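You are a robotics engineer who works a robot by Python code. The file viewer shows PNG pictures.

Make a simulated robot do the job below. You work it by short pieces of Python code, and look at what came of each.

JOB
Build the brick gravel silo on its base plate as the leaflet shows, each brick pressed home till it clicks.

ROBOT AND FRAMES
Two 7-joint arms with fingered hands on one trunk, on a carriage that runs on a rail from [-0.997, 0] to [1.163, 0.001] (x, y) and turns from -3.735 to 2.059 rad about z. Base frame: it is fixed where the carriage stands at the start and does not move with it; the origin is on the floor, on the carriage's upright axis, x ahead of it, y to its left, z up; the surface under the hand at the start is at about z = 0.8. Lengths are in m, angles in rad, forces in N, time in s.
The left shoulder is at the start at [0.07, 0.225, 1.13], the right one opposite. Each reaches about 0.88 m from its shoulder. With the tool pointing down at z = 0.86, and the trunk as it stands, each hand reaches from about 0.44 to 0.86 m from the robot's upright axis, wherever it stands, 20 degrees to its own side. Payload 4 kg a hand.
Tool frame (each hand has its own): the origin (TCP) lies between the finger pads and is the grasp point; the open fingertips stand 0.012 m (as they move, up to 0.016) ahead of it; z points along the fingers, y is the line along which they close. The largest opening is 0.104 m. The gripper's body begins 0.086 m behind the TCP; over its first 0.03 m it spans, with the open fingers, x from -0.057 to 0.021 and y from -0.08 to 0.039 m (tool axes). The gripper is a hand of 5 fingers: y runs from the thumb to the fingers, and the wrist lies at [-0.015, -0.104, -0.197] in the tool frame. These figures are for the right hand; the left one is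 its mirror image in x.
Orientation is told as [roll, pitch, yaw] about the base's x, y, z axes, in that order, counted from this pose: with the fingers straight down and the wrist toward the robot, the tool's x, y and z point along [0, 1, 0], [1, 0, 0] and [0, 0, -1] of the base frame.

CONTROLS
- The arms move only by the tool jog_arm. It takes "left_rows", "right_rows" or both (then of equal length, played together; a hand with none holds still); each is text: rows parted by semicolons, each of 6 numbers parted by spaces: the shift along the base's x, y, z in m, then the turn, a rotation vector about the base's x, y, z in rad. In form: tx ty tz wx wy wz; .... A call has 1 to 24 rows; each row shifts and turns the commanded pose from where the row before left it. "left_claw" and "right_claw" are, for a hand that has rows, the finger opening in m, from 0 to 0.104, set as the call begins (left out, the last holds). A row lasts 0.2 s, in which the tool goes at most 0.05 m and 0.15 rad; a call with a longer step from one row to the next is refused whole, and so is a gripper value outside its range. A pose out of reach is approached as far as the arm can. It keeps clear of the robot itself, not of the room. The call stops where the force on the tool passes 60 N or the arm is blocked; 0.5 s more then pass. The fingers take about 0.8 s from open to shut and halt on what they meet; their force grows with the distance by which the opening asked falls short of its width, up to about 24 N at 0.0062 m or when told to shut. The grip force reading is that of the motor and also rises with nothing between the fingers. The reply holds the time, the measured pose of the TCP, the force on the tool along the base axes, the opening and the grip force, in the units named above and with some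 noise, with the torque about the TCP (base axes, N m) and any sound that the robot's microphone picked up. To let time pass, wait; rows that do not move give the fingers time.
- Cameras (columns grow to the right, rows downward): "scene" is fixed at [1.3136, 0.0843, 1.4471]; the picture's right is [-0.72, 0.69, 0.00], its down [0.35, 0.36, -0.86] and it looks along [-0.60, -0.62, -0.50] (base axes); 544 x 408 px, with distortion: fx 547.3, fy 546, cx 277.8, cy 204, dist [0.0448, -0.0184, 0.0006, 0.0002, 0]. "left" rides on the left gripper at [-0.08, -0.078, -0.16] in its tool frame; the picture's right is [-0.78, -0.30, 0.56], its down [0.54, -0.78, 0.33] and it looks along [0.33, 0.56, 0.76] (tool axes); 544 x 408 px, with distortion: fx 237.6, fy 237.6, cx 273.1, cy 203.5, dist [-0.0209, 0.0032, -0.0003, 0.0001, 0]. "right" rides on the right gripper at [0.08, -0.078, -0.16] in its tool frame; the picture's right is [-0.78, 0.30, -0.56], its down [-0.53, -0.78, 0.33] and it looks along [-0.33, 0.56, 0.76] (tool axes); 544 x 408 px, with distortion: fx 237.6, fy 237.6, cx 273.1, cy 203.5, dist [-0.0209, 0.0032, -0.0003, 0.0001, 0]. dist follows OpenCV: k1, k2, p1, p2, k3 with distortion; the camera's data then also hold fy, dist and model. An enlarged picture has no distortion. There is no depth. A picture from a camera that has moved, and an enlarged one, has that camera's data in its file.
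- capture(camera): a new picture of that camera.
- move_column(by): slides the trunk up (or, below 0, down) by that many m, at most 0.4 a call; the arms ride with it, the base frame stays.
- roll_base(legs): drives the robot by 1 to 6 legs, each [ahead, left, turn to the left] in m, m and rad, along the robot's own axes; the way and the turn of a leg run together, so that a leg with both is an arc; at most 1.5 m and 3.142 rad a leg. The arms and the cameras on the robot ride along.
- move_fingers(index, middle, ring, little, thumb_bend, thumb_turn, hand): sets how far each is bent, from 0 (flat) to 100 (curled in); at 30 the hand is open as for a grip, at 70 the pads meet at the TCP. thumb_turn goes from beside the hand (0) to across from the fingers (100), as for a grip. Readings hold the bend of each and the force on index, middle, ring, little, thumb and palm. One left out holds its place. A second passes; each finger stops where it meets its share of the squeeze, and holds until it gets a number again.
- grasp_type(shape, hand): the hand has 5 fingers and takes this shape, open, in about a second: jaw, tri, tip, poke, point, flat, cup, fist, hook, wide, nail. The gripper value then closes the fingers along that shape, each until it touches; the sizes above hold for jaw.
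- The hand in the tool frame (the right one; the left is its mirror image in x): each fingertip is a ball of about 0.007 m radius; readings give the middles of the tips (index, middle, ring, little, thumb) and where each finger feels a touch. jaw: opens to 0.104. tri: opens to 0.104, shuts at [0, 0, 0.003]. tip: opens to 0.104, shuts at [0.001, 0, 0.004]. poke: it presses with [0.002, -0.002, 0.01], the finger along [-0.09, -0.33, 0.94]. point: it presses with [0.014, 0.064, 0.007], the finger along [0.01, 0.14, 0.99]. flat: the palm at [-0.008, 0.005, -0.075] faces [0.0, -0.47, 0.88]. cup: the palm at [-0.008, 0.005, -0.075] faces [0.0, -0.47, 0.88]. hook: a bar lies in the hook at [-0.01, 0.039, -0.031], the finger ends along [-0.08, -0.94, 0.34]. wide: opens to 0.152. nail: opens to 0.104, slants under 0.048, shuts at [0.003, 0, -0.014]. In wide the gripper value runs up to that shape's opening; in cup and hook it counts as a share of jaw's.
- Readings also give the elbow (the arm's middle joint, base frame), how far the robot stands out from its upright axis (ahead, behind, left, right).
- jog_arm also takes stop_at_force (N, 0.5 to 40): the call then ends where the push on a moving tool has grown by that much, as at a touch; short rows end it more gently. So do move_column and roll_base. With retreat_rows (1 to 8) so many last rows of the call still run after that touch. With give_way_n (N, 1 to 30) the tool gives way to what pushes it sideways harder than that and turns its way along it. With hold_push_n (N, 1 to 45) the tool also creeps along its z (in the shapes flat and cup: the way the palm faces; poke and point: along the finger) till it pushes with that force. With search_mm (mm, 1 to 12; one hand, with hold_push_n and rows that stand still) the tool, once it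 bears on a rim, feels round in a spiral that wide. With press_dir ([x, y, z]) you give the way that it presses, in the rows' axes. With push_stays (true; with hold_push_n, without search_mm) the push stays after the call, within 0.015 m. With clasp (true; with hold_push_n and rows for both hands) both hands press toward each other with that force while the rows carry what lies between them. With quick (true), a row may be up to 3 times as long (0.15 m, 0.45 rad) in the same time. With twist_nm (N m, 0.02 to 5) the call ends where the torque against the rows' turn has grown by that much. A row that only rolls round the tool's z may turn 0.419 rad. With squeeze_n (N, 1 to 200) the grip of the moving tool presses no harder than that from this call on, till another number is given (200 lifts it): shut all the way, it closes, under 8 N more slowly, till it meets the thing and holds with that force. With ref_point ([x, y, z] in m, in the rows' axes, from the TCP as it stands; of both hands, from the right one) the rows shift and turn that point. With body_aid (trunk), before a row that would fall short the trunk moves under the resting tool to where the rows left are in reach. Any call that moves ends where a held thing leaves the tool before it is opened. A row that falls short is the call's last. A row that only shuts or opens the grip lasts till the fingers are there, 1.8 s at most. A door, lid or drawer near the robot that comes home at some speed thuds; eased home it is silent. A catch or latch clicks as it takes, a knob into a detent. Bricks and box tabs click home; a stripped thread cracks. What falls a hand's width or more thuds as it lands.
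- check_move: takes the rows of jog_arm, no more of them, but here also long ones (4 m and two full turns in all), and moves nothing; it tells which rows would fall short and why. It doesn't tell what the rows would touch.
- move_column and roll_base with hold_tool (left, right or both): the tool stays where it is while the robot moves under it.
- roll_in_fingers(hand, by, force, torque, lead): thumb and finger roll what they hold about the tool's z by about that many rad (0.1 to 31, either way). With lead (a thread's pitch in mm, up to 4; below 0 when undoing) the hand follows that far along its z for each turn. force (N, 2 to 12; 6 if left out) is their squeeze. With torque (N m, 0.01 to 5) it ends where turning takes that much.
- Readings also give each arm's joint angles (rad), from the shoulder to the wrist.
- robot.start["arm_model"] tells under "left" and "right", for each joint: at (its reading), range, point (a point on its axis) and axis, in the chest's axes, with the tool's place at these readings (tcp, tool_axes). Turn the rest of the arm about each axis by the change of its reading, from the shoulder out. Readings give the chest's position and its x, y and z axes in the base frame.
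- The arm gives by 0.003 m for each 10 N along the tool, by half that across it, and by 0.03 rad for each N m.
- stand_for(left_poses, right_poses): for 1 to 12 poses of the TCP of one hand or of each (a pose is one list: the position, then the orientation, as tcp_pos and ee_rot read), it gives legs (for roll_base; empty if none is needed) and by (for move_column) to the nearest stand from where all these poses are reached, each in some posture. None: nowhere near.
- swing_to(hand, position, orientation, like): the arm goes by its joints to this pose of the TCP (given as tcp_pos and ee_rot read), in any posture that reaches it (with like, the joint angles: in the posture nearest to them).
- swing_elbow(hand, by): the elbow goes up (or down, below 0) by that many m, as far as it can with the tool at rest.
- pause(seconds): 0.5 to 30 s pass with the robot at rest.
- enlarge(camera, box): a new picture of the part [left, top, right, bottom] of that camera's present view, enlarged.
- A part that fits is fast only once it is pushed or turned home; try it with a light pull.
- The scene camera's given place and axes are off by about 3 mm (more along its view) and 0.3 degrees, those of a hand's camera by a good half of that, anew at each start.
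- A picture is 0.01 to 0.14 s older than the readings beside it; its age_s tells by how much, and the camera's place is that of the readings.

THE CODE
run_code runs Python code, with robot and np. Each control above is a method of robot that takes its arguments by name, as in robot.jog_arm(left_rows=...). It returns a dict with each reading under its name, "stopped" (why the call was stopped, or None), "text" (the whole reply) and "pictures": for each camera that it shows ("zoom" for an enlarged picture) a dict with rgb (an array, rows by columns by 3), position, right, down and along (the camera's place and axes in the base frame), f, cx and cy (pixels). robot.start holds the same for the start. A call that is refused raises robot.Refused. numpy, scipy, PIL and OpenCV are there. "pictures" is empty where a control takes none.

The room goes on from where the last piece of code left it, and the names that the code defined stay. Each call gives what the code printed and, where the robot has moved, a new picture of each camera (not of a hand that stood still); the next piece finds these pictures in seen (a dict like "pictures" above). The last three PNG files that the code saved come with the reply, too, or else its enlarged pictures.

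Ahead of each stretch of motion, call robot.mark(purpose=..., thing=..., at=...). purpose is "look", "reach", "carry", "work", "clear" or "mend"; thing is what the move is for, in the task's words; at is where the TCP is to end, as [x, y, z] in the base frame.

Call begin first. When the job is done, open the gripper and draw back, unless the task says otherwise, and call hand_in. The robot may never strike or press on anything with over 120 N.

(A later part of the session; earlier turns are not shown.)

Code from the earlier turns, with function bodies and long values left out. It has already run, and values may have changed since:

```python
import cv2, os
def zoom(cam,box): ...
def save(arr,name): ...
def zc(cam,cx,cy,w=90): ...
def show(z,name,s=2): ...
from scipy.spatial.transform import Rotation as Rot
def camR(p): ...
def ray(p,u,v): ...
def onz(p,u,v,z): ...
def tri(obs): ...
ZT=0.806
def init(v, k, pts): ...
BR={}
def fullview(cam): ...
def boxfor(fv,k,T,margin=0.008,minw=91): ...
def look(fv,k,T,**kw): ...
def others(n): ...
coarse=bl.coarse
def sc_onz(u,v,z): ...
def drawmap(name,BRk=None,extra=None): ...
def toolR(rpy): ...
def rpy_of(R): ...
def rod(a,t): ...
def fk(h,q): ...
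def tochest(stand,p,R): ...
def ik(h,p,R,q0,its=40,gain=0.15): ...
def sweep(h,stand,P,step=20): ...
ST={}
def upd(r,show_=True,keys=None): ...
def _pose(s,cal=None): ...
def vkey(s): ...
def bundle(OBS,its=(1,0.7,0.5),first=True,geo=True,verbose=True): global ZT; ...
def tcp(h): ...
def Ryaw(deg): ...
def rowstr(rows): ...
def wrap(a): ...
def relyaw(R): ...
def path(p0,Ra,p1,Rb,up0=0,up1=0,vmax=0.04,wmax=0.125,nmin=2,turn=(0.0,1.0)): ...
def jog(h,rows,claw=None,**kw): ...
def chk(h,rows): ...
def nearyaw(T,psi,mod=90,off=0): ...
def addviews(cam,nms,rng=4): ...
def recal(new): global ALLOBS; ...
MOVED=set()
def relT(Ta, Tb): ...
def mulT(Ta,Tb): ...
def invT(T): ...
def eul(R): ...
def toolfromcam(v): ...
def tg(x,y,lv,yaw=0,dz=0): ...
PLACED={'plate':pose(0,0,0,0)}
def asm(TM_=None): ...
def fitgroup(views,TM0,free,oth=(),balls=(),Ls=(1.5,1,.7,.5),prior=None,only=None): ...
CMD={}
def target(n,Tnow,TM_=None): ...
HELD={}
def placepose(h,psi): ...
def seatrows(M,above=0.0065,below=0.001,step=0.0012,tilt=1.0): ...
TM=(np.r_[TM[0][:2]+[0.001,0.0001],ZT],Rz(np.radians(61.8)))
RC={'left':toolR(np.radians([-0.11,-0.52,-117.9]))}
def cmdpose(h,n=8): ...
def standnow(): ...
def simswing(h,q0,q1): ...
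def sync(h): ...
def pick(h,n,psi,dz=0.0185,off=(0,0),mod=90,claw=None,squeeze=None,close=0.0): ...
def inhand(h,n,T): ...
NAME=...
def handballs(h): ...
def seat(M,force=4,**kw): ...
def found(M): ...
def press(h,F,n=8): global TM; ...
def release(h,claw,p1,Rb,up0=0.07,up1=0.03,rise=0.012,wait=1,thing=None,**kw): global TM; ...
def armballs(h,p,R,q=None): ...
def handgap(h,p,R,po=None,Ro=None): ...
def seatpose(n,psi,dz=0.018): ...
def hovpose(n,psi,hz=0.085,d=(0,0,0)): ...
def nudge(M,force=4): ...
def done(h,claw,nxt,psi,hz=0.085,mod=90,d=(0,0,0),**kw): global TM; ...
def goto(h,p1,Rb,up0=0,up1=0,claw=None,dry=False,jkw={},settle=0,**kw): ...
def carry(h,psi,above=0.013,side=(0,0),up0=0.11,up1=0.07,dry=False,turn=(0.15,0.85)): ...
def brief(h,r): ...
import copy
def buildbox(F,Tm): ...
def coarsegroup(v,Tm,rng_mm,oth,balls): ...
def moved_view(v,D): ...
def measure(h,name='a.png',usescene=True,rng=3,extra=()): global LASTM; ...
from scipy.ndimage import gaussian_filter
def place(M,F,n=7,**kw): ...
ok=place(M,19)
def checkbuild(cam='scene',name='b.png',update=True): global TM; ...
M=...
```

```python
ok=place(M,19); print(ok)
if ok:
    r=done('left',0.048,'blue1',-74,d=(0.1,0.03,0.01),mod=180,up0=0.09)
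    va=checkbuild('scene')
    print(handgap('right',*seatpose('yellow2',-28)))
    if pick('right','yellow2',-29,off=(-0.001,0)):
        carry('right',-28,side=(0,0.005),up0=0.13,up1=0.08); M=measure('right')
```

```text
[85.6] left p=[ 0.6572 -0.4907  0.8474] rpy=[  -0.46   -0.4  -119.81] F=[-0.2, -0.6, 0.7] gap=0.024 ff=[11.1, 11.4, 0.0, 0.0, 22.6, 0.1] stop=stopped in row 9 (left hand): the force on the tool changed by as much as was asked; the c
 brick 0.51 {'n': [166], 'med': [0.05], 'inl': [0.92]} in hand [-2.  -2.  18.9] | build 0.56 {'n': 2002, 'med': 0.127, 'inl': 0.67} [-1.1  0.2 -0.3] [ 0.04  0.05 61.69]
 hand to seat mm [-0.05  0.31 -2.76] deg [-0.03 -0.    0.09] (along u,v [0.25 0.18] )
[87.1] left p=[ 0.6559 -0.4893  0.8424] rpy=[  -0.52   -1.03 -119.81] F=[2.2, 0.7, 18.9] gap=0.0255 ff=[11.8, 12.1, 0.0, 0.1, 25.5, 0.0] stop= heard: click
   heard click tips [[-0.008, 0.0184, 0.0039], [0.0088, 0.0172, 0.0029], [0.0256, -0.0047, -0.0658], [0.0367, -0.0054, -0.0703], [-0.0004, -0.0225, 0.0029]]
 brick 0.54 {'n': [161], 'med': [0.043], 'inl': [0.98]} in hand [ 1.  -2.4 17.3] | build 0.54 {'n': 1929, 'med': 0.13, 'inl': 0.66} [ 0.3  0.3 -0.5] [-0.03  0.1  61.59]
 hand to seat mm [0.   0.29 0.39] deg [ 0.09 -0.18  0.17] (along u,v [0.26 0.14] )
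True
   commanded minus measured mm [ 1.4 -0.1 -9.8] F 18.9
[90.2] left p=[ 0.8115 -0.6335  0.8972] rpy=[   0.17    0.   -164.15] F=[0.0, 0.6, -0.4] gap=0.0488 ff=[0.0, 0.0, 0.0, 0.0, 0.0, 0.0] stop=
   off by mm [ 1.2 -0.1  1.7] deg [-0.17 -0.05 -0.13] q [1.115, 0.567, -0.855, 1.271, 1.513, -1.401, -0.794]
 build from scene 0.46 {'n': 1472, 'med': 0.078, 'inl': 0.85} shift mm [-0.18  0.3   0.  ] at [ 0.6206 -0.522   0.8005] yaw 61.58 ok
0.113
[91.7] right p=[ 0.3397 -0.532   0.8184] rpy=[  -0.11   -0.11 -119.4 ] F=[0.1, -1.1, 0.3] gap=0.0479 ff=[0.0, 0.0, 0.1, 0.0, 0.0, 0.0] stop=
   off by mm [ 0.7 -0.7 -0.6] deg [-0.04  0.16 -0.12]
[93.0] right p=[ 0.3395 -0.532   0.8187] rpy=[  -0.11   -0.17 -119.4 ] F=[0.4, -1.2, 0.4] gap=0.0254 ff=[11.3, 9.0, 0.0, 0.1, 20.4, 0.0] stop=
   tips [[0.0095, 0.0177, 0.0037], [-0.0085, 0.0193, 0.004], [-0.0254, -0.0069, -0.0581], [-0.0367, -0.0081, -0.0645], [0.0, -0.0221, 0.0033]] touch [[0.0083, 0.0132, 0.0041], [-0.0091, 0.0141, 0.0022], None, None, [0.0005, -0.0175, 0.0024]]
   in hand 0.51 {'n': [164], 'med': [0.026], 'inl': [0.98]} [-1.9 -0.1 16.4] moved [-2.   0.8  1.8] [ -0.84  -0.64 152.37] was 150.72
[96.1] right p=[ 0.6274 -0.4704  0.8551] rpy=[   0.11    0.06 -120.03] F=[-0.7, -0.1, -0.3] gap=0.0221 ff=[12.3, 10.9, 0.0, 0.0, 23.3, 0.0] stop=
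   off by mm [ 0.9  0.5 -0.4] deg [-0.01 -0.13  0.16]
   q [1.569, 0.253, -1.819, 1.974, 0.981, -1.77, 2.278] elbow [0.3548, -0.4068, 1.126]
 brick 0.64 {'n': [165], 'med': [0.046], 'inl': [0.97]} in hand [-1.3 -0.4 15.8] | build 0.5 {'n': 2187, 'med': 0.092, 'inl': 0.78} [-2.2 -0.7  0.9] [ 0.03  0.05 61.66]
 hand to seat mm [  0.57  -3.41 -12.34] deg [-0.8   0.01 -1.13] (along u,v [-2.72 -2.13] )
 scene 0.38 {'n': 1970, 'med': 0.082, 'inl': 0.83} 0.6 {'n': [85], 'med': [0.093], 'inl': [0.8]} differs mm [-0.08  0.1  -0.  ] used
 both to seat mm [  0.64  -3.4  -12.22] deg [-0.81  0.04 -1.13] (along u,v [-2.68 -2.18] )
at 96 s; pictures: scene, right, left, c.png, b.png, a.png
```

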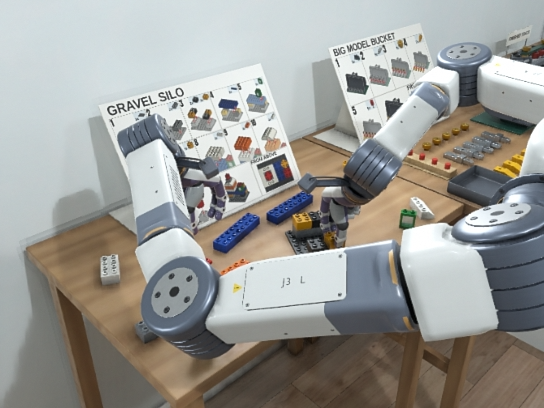

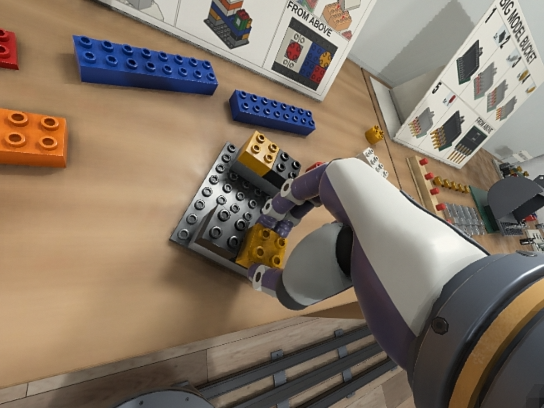

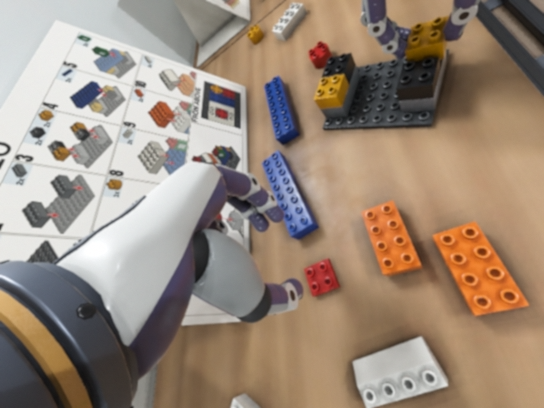

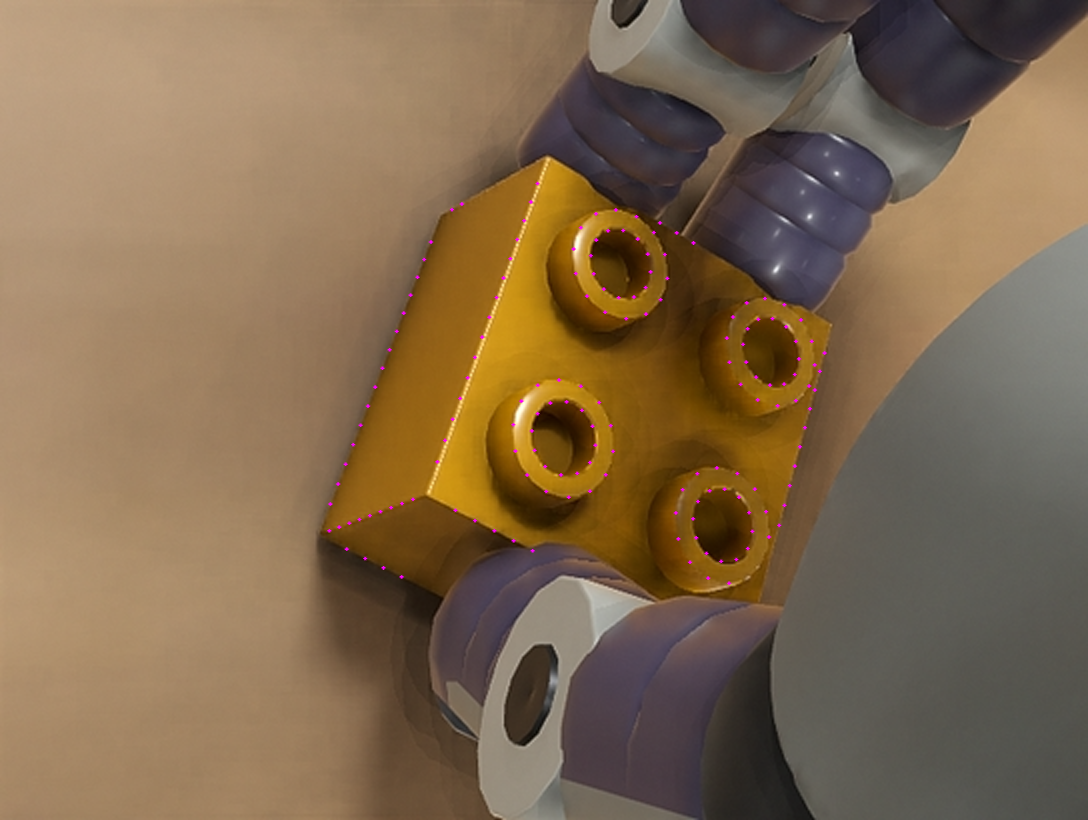

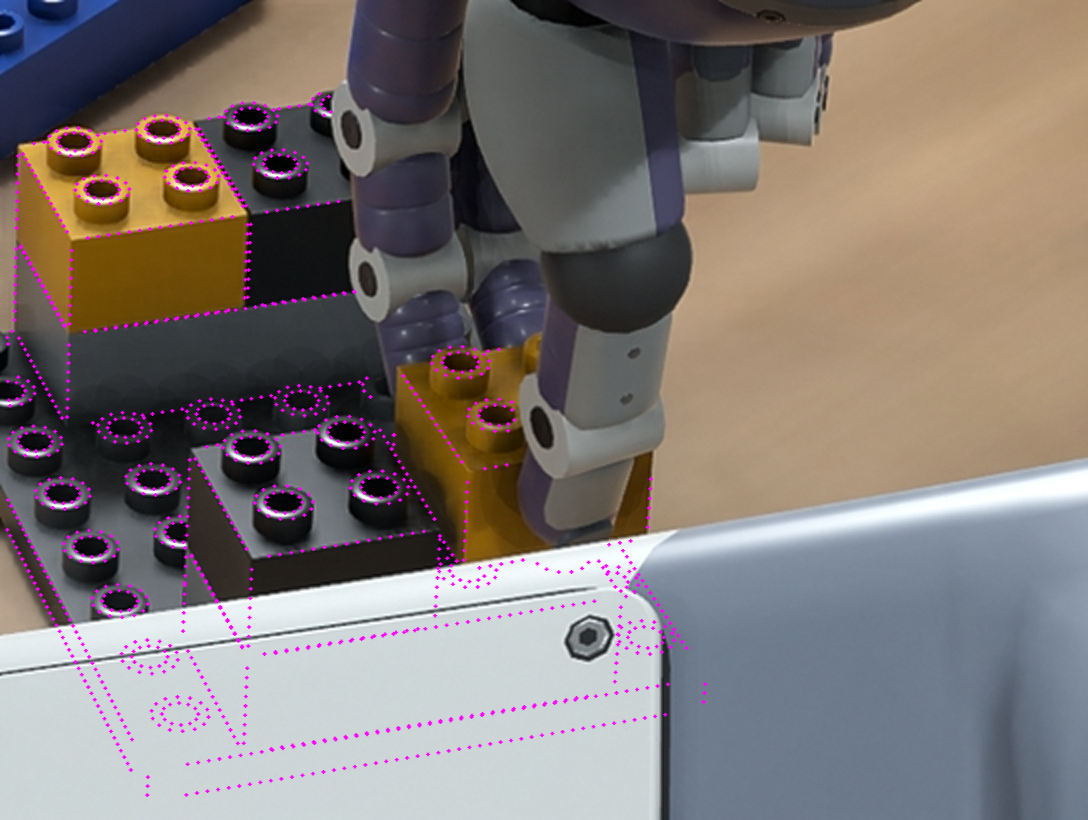

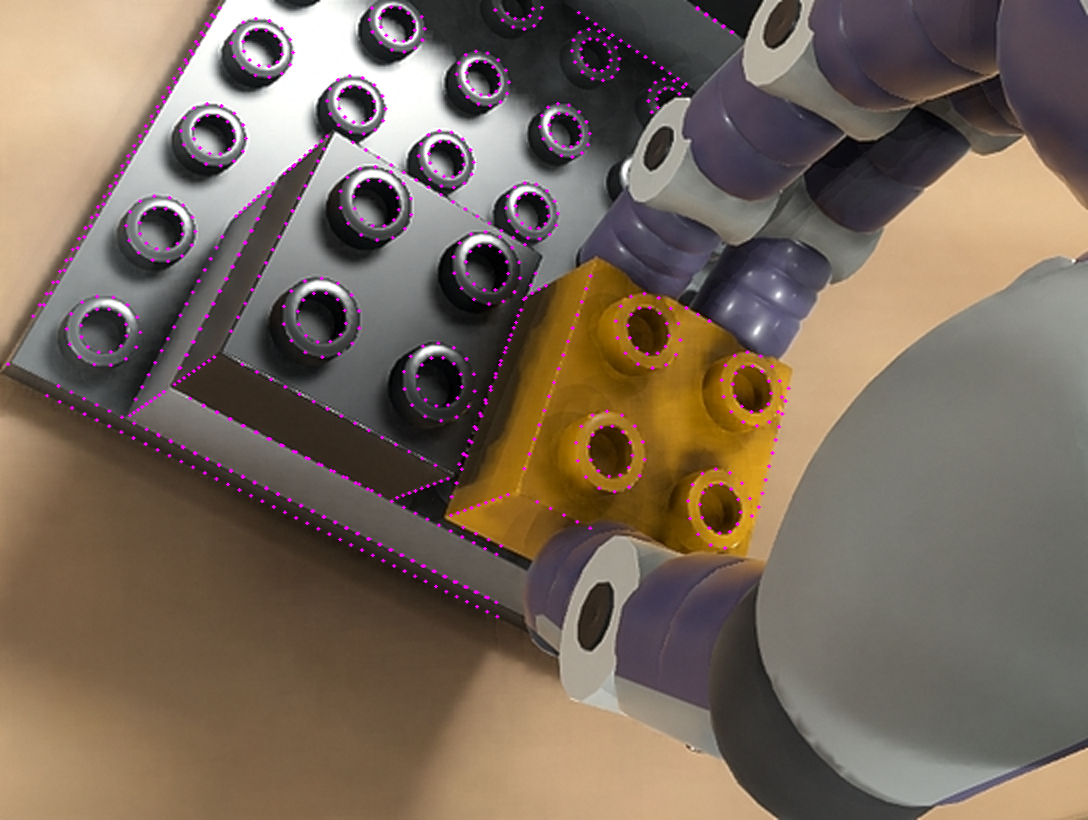

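```python
BIAS={'left':np.array([-0.0006,0.0,0]),'right':np.array([-0.002,-0.001,0.0005])}
def placepose(h,psi):
    n,Tr=HELD[h]; Tn=mulT((np.zeros(3),Ryaw(psi-90)),Tr); Tt=target(n,Tn)
    Rb=Rz(wrap(yawof(Tt[1])-yawof(Tn[1])))@Ryaw(psi-90)
    return Tt[0]-Rb@Tr[0]+BIAS[h],Rb
ok=place(M,19); print(ok)
if ok:
    r=done('right',0.048,'blue2',6,up0=0.08,up1=0.05)
    va=checkbuild('scene')
    print(handgap('right',*hovpose('blue2',6,0.02)),handgap('right',*seatpose('blue2',62)))
```

```text
[98.0] right p=[ 0.6261 -0.4735  0.8489] rpy=[   0.34   -0.46 -121.01] F=[0.7, 0.7, 0.9] gap=0.0221 ff=[13.3, 10.9, 0.1, 0.0, 24.1, 0.1] stop=stopped in row 7 (right hand): the force on the tool changed by as much as was asked; the 
 brick 0.54 {'n': [148], 'med': [0.035], 'inl': [0.99]} in hand [ 0.1  0.7 18.9] | build 0.41 {'n': 2141, 'med': 0.09, 'inl': 0.77} [-3.2 -1.9 -0.6] [-0.07  0.1  61.7 ]
 hand to seat mm [ 0.21  0.28 -4.58] deg [-0.43  0.31  0.66] (along u,v [ 0.35 -0.05] )
[99.6] right p=[ 0.6261 -0.4733  0.8485] rpy=[   0.34   -0.46 -121.01] F=[-0.3, -0.4, -1.2] gap=0.022 ff=[13.2, 10.9, 0.0, 0.0, 24.1, 0.0] stop=stopped in row 6 (right hand): the force on the tool changed by as much as was asked; the 
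 brick 0.53 {'n': [148], 'med': [0.036], 'inl': [0.97]} in hand [ 0.1  0.7 19. ] | build 0.4 {'n': 2146, 'med': 0.093, 'inl': 0.76} [-4.3 -2.1 -0.6] [-0.11  0.13 61.19]
 hand to seat mm [-0.45 -0.17 -4.21] deg [-0.29  0.22  0.11] (along u,v [-0.35  0.32] )
NOT on its studs
False
at 100 s; pictures: scene, right, a.png
```

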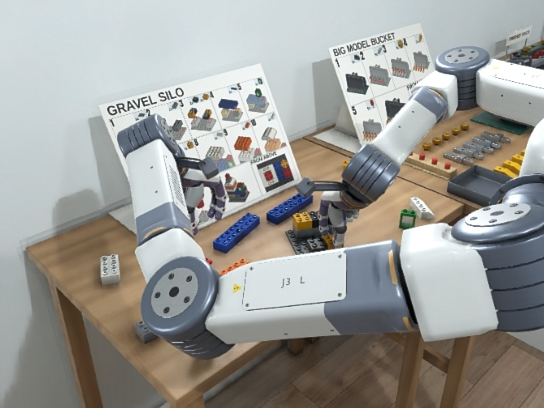

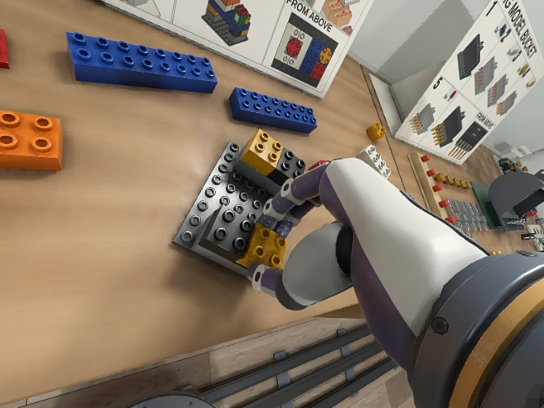

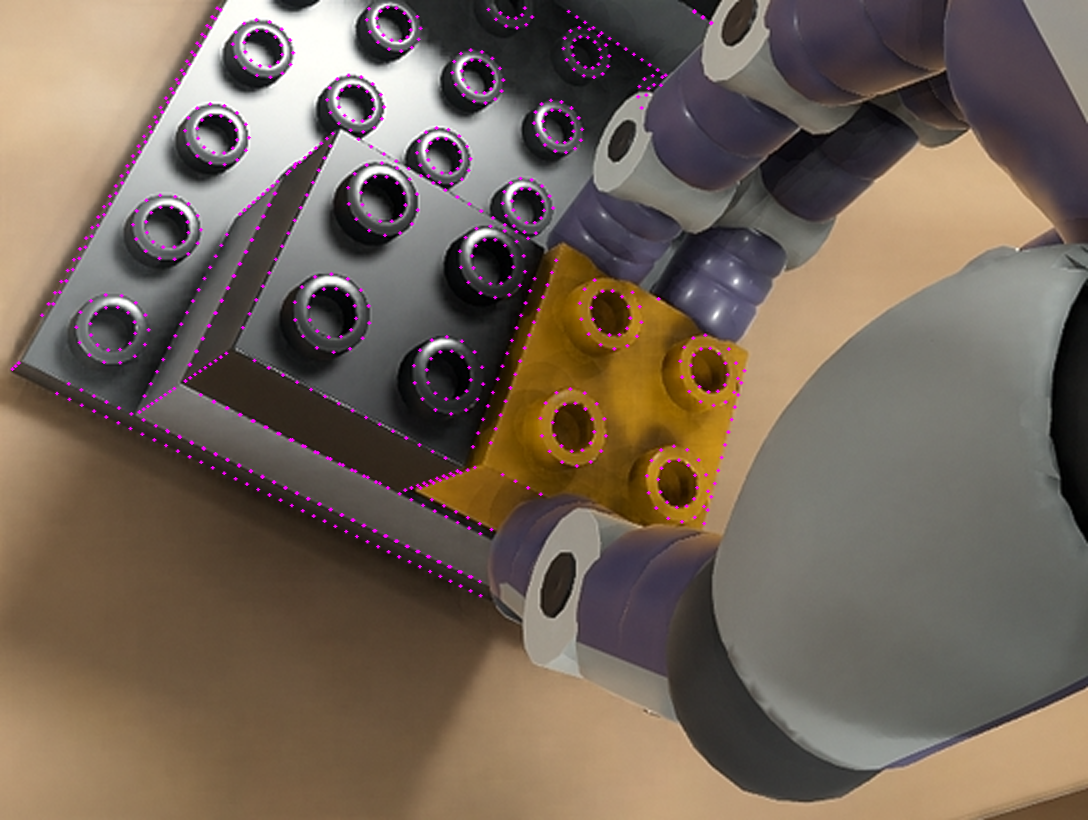

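```python
M2=measure('right',extra=['left']); print(ST['right_touch'],ST['right_moment'],ST['right_joint angles'])
F=fullview('left'); v=look(F,'b22',M2['Tb'],margin=0.03); save(cv2.resize(v.rgb,None,fx=2,fy=2,interpolation=cv2.INTER_CUBIC),'c.png')
```

```text
brick 0.53 {'n': [148], 'med': [0.036], 'inl': [0.97]} in hand [ 0.1  0.7 19. ] | build 0.4 {'n': 2140, 'med': 0.092, 'inl': 0.77} [-4.3 -2.1 -0.6] [-0.11  0.13 61.19]
 hand to seat mm [-0.44 -0.16 -4.19] deg [-0.29  0.21  0.11] (along u,v [-0.35  0.31] )
 scene 0.4 {'n': 1954, 'med': 0.083, 'inl': 0.84} 0.54 {'n': [82], 'med': [0.063], 'inl': [0.78]} differs mm [ 0.09  0.17 -0.25] used
 both to seat mm [-0.03 -0.1  -3.72] deg [-0.35 -0.09  0.13] (along u,v [-0.09 -0.02] )
 left 0.52 {'n': 3204, 'med': 0.12, 'inl': 0.73} 0.7 {'n': [137], 'med': [0.145], 'inl': [0.9]} differs mm [ 0.02 -0.01 -0.02] used
 both to seat mm [ 0.01 -0.06 -3.68] deg [-0.27 -0.11  0.16] (along u,v [-0.04 -0.03] )
[[0.0085, 0.0149, 0.0044], [-0.0073, 0.0144, 0.0029], None, None, [0.001, -0.0173, 0.0029]] [0.0, 0.0, 0.02] [1.55, 0.246, -1.829, 1.96, 0.956, -1.77, 2.295]
at 100 s; pictures: b.png, a.png, c.png
```

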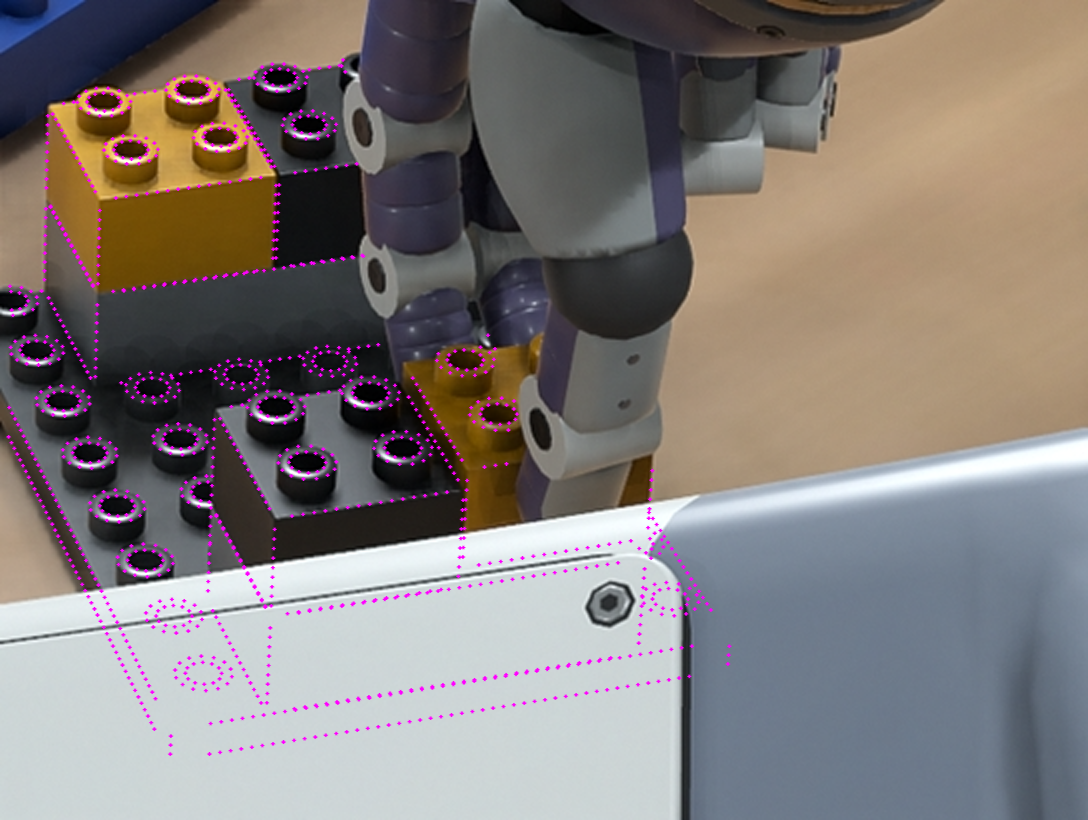

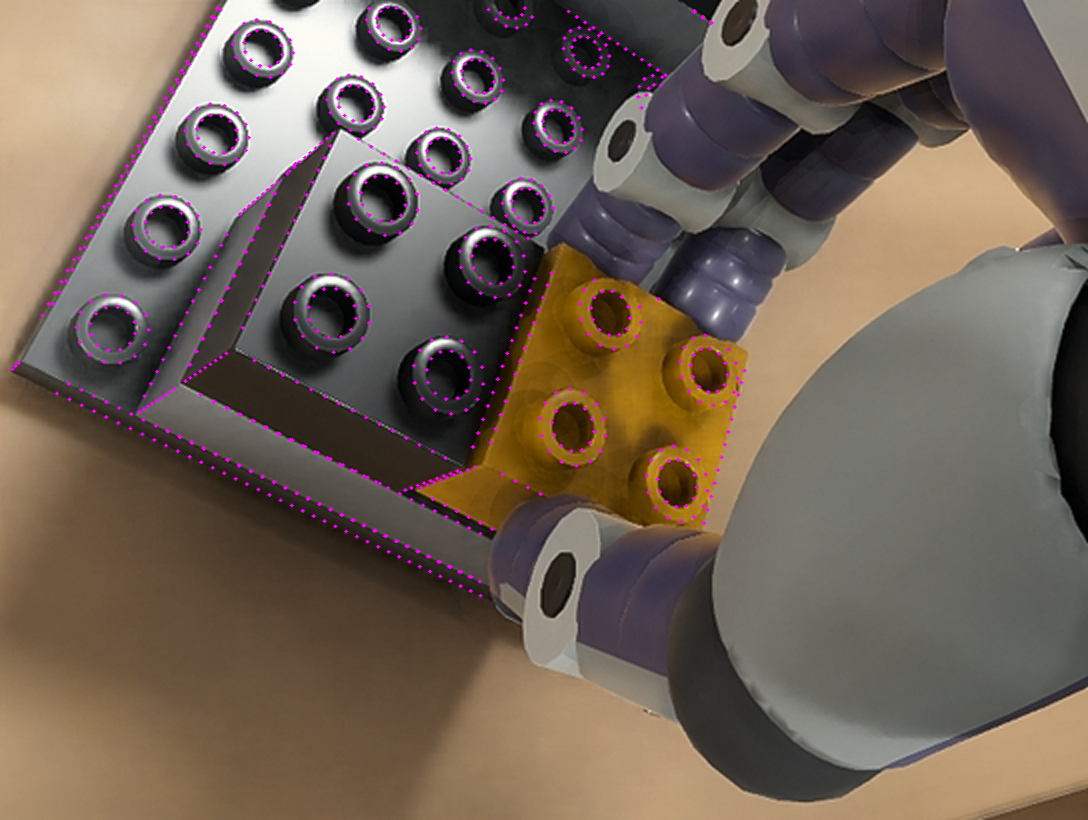

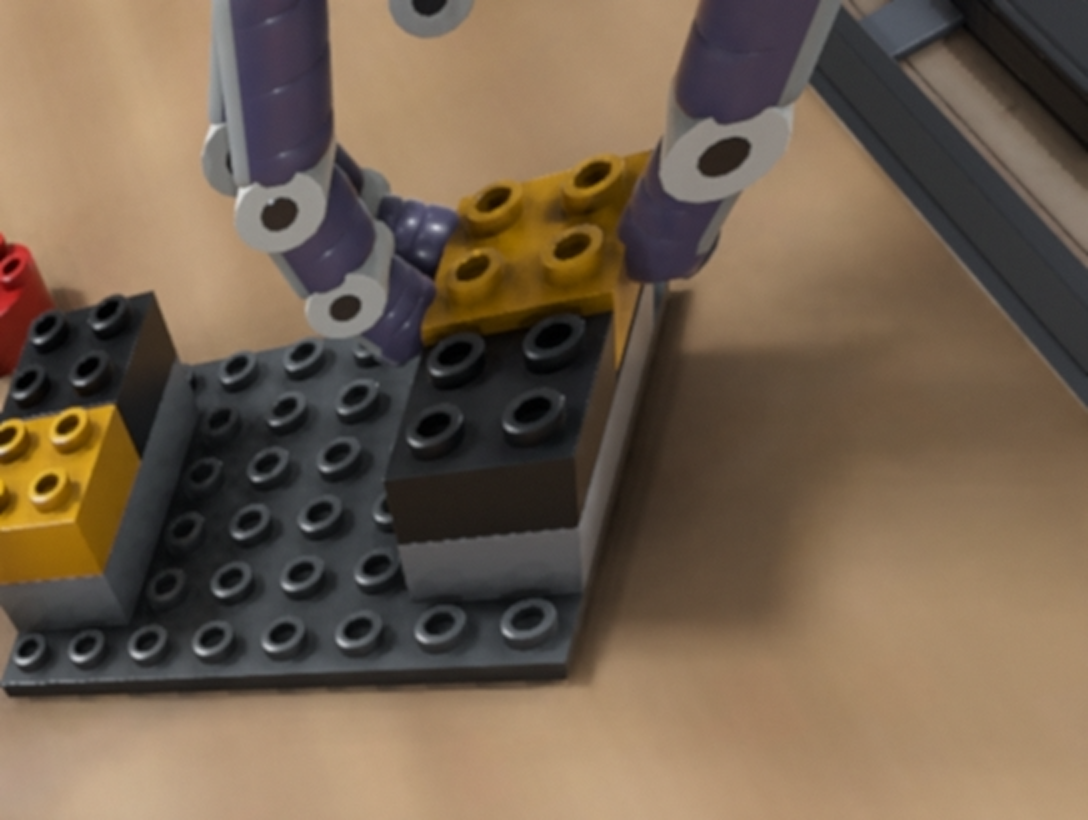

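```python
def other(h): return 'left' if h=='right' else 'right'
def seat(M,force=4,**kw):
    h=M['h']; n=HELD[h][0]; rows,pseat=seatrows(M,**kw)
    robot.mark(purpose='work',thing=NAME[n],at=pseat.round(3).tolist())
    Rc=(CMD.get(h) or tcp(h))[1]; RC[h]=Rot.from_rotvec(np.sum(rows,0)[3:]).as_matrix()@Rc
    HELD[h]=(n,relT(tcp(h),M['Tb']))
    r=jog(h,rows,stop_at_force=force); CMD[h]=None
    return measure(h,extra=[other(h)])
def nudge(M,force=4):
    h=M['h']; d=M['d']; w=M['w']*[0,0,1]
    rows=[np.r_[d[0],d[1],0,w],np.zeros(6)]+[np.r_[0,0,-0.001,0,0,0]]*5
    RC[h]=Rot.from_rotvec(w).as_matrix()@RC[h]
    jog(h,rows,stop_at_force=force); return measure(h,extra=[other(h)])
def found(M):
    e=np.linalg.norm(M['d'][:2]); z=-M['d'][2]
    return abs(M['w'][2])<0.015 and ((e<0.0003 and z<0.0048) or (e<0.0006 and z<0.0037))
heard,M3=press('right',19,7)
if heard:
    r=done('right',0.048,'blue2',6,up0=0.08,up1=0.05)
    va=checkbuild('scene')
    print(handgap('right',*hovpose('blue2',6,0.02)),handgap('right',*seatpose('blue2',62)))
```

```text
[101.2] right p=[ 0.6285 -0.4751  0.8418] rpy=[   0.63   -0.97 -120.61] F=[-0.9, 0.7, 17.9] gap=0.0234 ff=[14.2, 12.2, 0.1, 0.0, 26.6, 0.1] stop= heard: click
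   heard click tips [[0.0095, 0.0177, 0.0037], [-0.0098, 0.0179, 0.0028], [-0.0254, -0.0049, -0.0662], [-0.0364, -0.0056, -0.0698], [-0.0003, -0.0221, 0.002]]
 brick 0.6 {'n': [138], 'med': [0.035], 'inl': [0.99]} in hand [-2.9 -1.6 16.3] | build 0.46 {'n': 2036, 'med': 0.097, 'inl': 0.76} [-2.7 -0.3 -0.4] [-0.15  0.   61.15]
 hand to seat mm [ 0.12 -0.    0.16] deg [-0.02 -0.15  0.04] (along u,v [ 0.06 -0.11] )
   commanded minus measured mm [-1.6  1.  -8.7] F 17.9
[104.3] right p=[ 0.5578 -0.6605  0.8854] rpy=[ -0.17  -0.06 -83.77] F=[0.0, -0.2, -0.2] gap=0.0488 ff=[0.1, 0.0, 0.0, 0.0, 0.0, 0.0] stop=
   off by mm [-0.3 -1.4 -0.1] deg [-0.08  0.16  0.26] q [1.609, 0.511, -1.785, 1.543, 1.014, -1.04, 1.148]
 build from scene 0.41 {'n': 1307, 'med': 0.082, 'inl': 0.83} shift mm [1.43 0.15 0.  ] at [ 0.6193 -0.5222  0.8005] yaw 61.46 ok
0.113 0.113
at 104 s; pictures: scene, right, a.png, b.png
```

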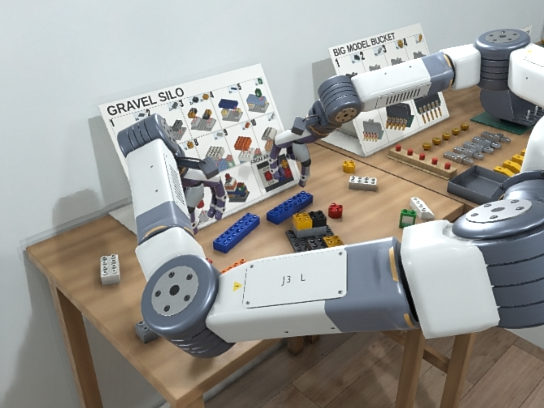

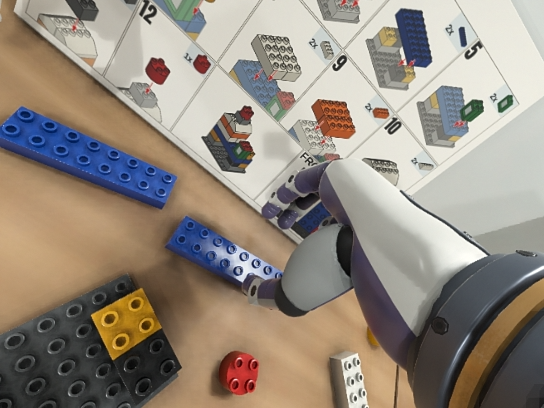

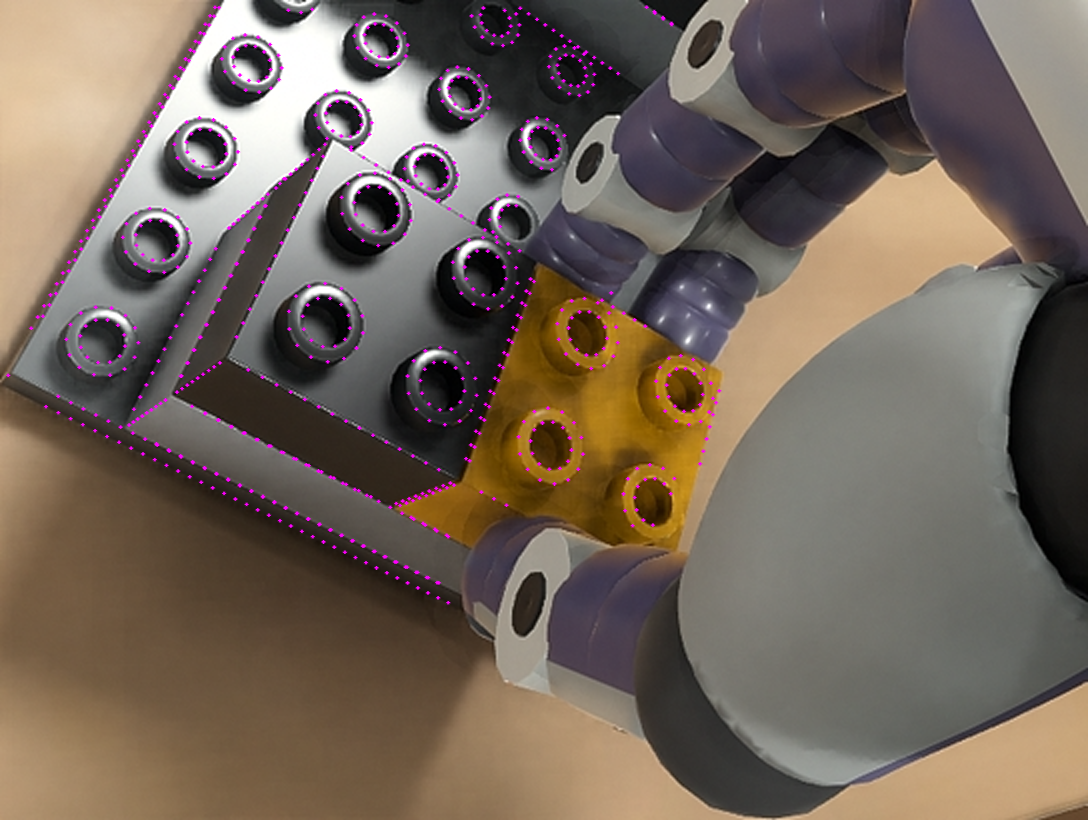

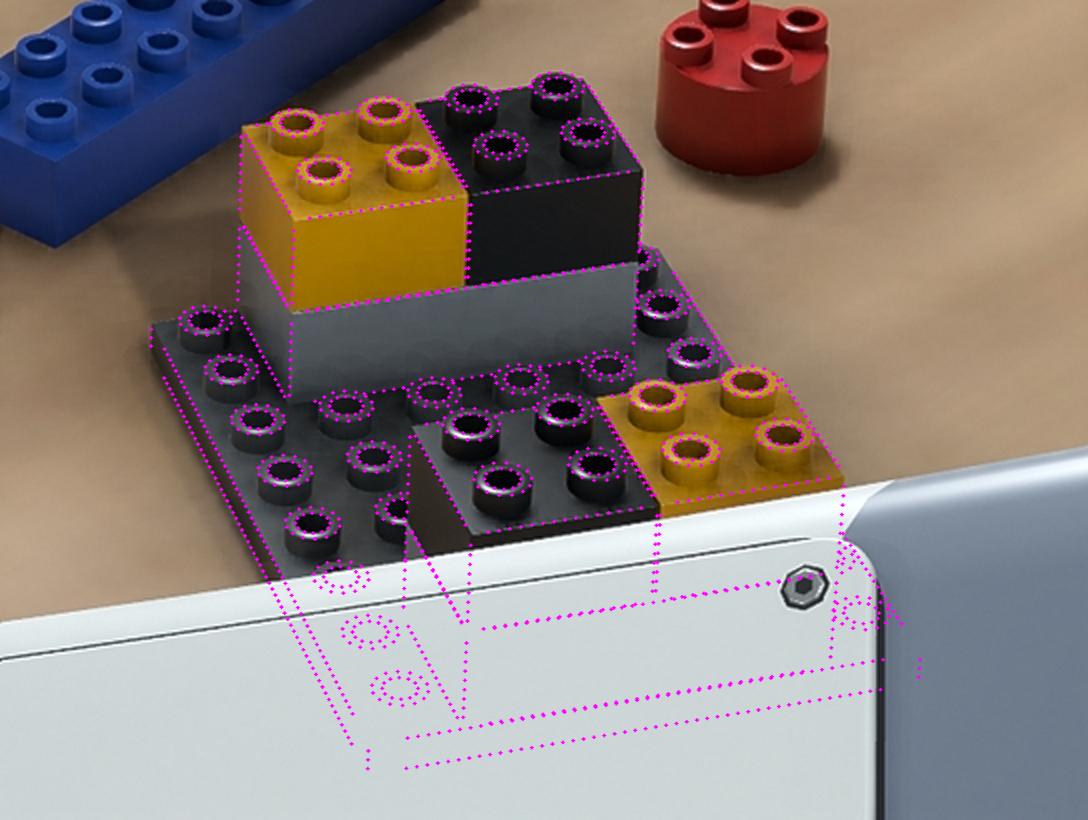

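```python
def world(): return {**{n:(BR[n][0],BR[n][1]) for n in BR if n not in MOVED and n!='plate'},**{n:(BR[n][0],mulT(TM,T)) for n,T in PLACED.items()}}
def boxdist(P,k,T):
    a,b,h=dims(k); h+=0.0045; Q=(P-T[0])@T[1]; q=np.abs(Q-[0,0,h/2])-[a,b,h/2]
    return np.linalg.norm(np.maximum(q,0),axis=1)+np.minimum(q.max(1),0)
def pathclear(h,rows,start=None,skip=()):
    p,R=start or CMD.get(h) or tcp(h); pt,Rt=tcp(h); hb=[(Rt.T@(c-pt),r) for c,r in handballs(h)]
    Cb=np.array([c for c,r in hb]);rb=np.array([r for c,r in hb]); Pb=None
    if HELD.get(h):
        n,Tr=HELD[h]; a,b,hh=dims(BR[n][0]); Pb=np.array([[x,y,0] for x in np.linspace(-a,a,9) for y in np.linspace(-b,b,5)])@Tr[1].T+Tr[0]
    out=[]; W=world()
    for row in rows:
        best=(9,'')
        for s in (0.33,0.66,1):
            p2=p+row[:3]*s; R2=Rot.from_rotvec(row[3:]*s).as_matrix()@R
            for n2,(k,T) in W.items():
                if n2 in skip or np.linalg.norm(T[0]-p2)>0.25: continue
                d=(boxdist(Cb@R2.T+p2,k,T)-rb).min(); best=min(best,(d,'hand-'+n2))
                if Pb is not None: best=min(best,(boxdist(Pb@R2.T+p2,k,T).min(),n2))
        p,R=p2,R2; out.append(f'{best[1]}:{best[0]*1e3:.0f}')
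    return ' '.join(out)
def carry(h,psi,above=0.013,side=(0,0),up0=0.11,up1=0.07,dry=False,turn=(0.15,0.85)):
    n=HELD[h][0]; p,Rb=placepose(h,psi); hov=p+[0,0,above]+TM[1]@np.r_[side,0]
    p0,Ra=CMD.get(h) or tcp(h); rows,Pk=path(p0,Ra,hov,Rb,up0,up1,turn=turn); txt=pathclear(h,rows); print('   clearance',txt)
    worst=min(float(t.split(':')[1]) for t in txt.split()[:-1]); t=chk(h,rows[:24]); 
    if 'every row' not in t: print(t)
    if dry or worst<2 or 'every row' not in t: print('   not carried'); return None
    robot.mark(purpose='carry',thing=NAME[n],at=p.round(3).tolist())
    r=goto(h,hov,Rb,up0=up0,up1=up1,turn=turn,settle=2); print('   q',ST[h+'_joint angles'],'elbow',ST[h+'_elbow']); return r
if pick('right','blue2',6,off=(-0.001,0)):
    if carry('right',62,up0=0.13,up1=0.05): M=measure('right',extra=['left'])
```

```text
[105.8] right p=[ 0.5585 -0.6586  0.8181] rpy=[ -0.06   0.   -84.17] F=[0.0, 0.2, -0.2] gap=0.0488 ff=[0.1, 0.0, 0.0, 0.1, 0.1, 0.0] stop=
   off by mm [ 1.4  0.6 -0.9] deg [-0.01  0.06 -0.14]
[107.4] right p=[ 0.5585 -0.6586  0.8181] rpy=[ -0.06  -0.11 -84.4 ] F=[0.2, -0.5, -1.0] gap=0.028 ff=[10.7, 10.0, 0.0, 0.1, 20.6, 0.0] stop=
   tips [[0.0081, 0.0203, 0.0039], [-0.0086, 0.0191, 0.0033], [-0.0249, -0.0072, -0.0578], [-0.0363, -0.0082, -0.0636], [0.0005, -0.0213, 0.0015]] touch [[0.0077, 0.0148, 0.0042], [-0.0079, 0.0165, 0.0032], None, None, [0.0001, -0.0156, 0.0025]]
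   in hand 0.6 {'n': [390], 'med': [0.048], 'inl': [0.9]} [-2.7 -0.4 17.3] moved [-2.3  0.6  0.3] [  -1.1    -0.27 -173.33] was -174.02
   clearance blue1:25 blue1:24 yellow1:26 yellow1:30 yellow1:40 yellow1:45 yellow1:47 yellow1:48 yellow1:45 black1:39 yellow2:21 yellow2:9
[110.3] right p=[ 0.6065 -0.514   0.8749] rpy=[  0.29   0.06 -29.91] F=[0.8, 0.0, -1.1] gap=0.0244 ff=[11.8, 10.6, 0.1, 0.0, 22.4, 0.0] stop=
   off by mm [ 1.6 -0.5 -1.2] deg [ 0.28 -0.09 -0.31]
   q [1.574, 0.698, -1.744, 1.901, 1.374, -0.773, 0.244] elbow [0.2188, -0.3457, 1.1269]
 brick 0.67 {'n': [400], 'med': [0.037], 'inl': [0.94]} in hand [ 0.1  0.1 17.2] | build 0.62 {'n': 1705, 'med': 0.078, 'inl': 0.84} [ 0.2 -0.  -0.2] [ 0.05  0.07 61.53]
 hand to seat mm [ -1.1   -0.71 -12.64] deg [-0.56 -0.67  0.51] (along u,v [-1.13  0.62] )
 scene 0.41 {'n': 2096, 'med': 0.095, 'inl': 0.77} 0.65 {'n': [499], 'med': [0.071], 'inl': [0.92]} differs mm [ 0.11 -0.15  0.02] used
 both to seat mm [ -1.1   -0.59 -12.63] deg [-0.43 -0.74  0.53] (along u,v [-1.03  0.68] )
 left 0.63 {'n': 3218, 'med': 0.147, 'inl': 0.63} 0.66 {'n': [386], 'med': [0.242], 'inl': [0.73]} differs mm [ 0.06 -0.05 -0.08] not used
at 110 s; pictures: scene, right, c.png, b.png, a.png
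```

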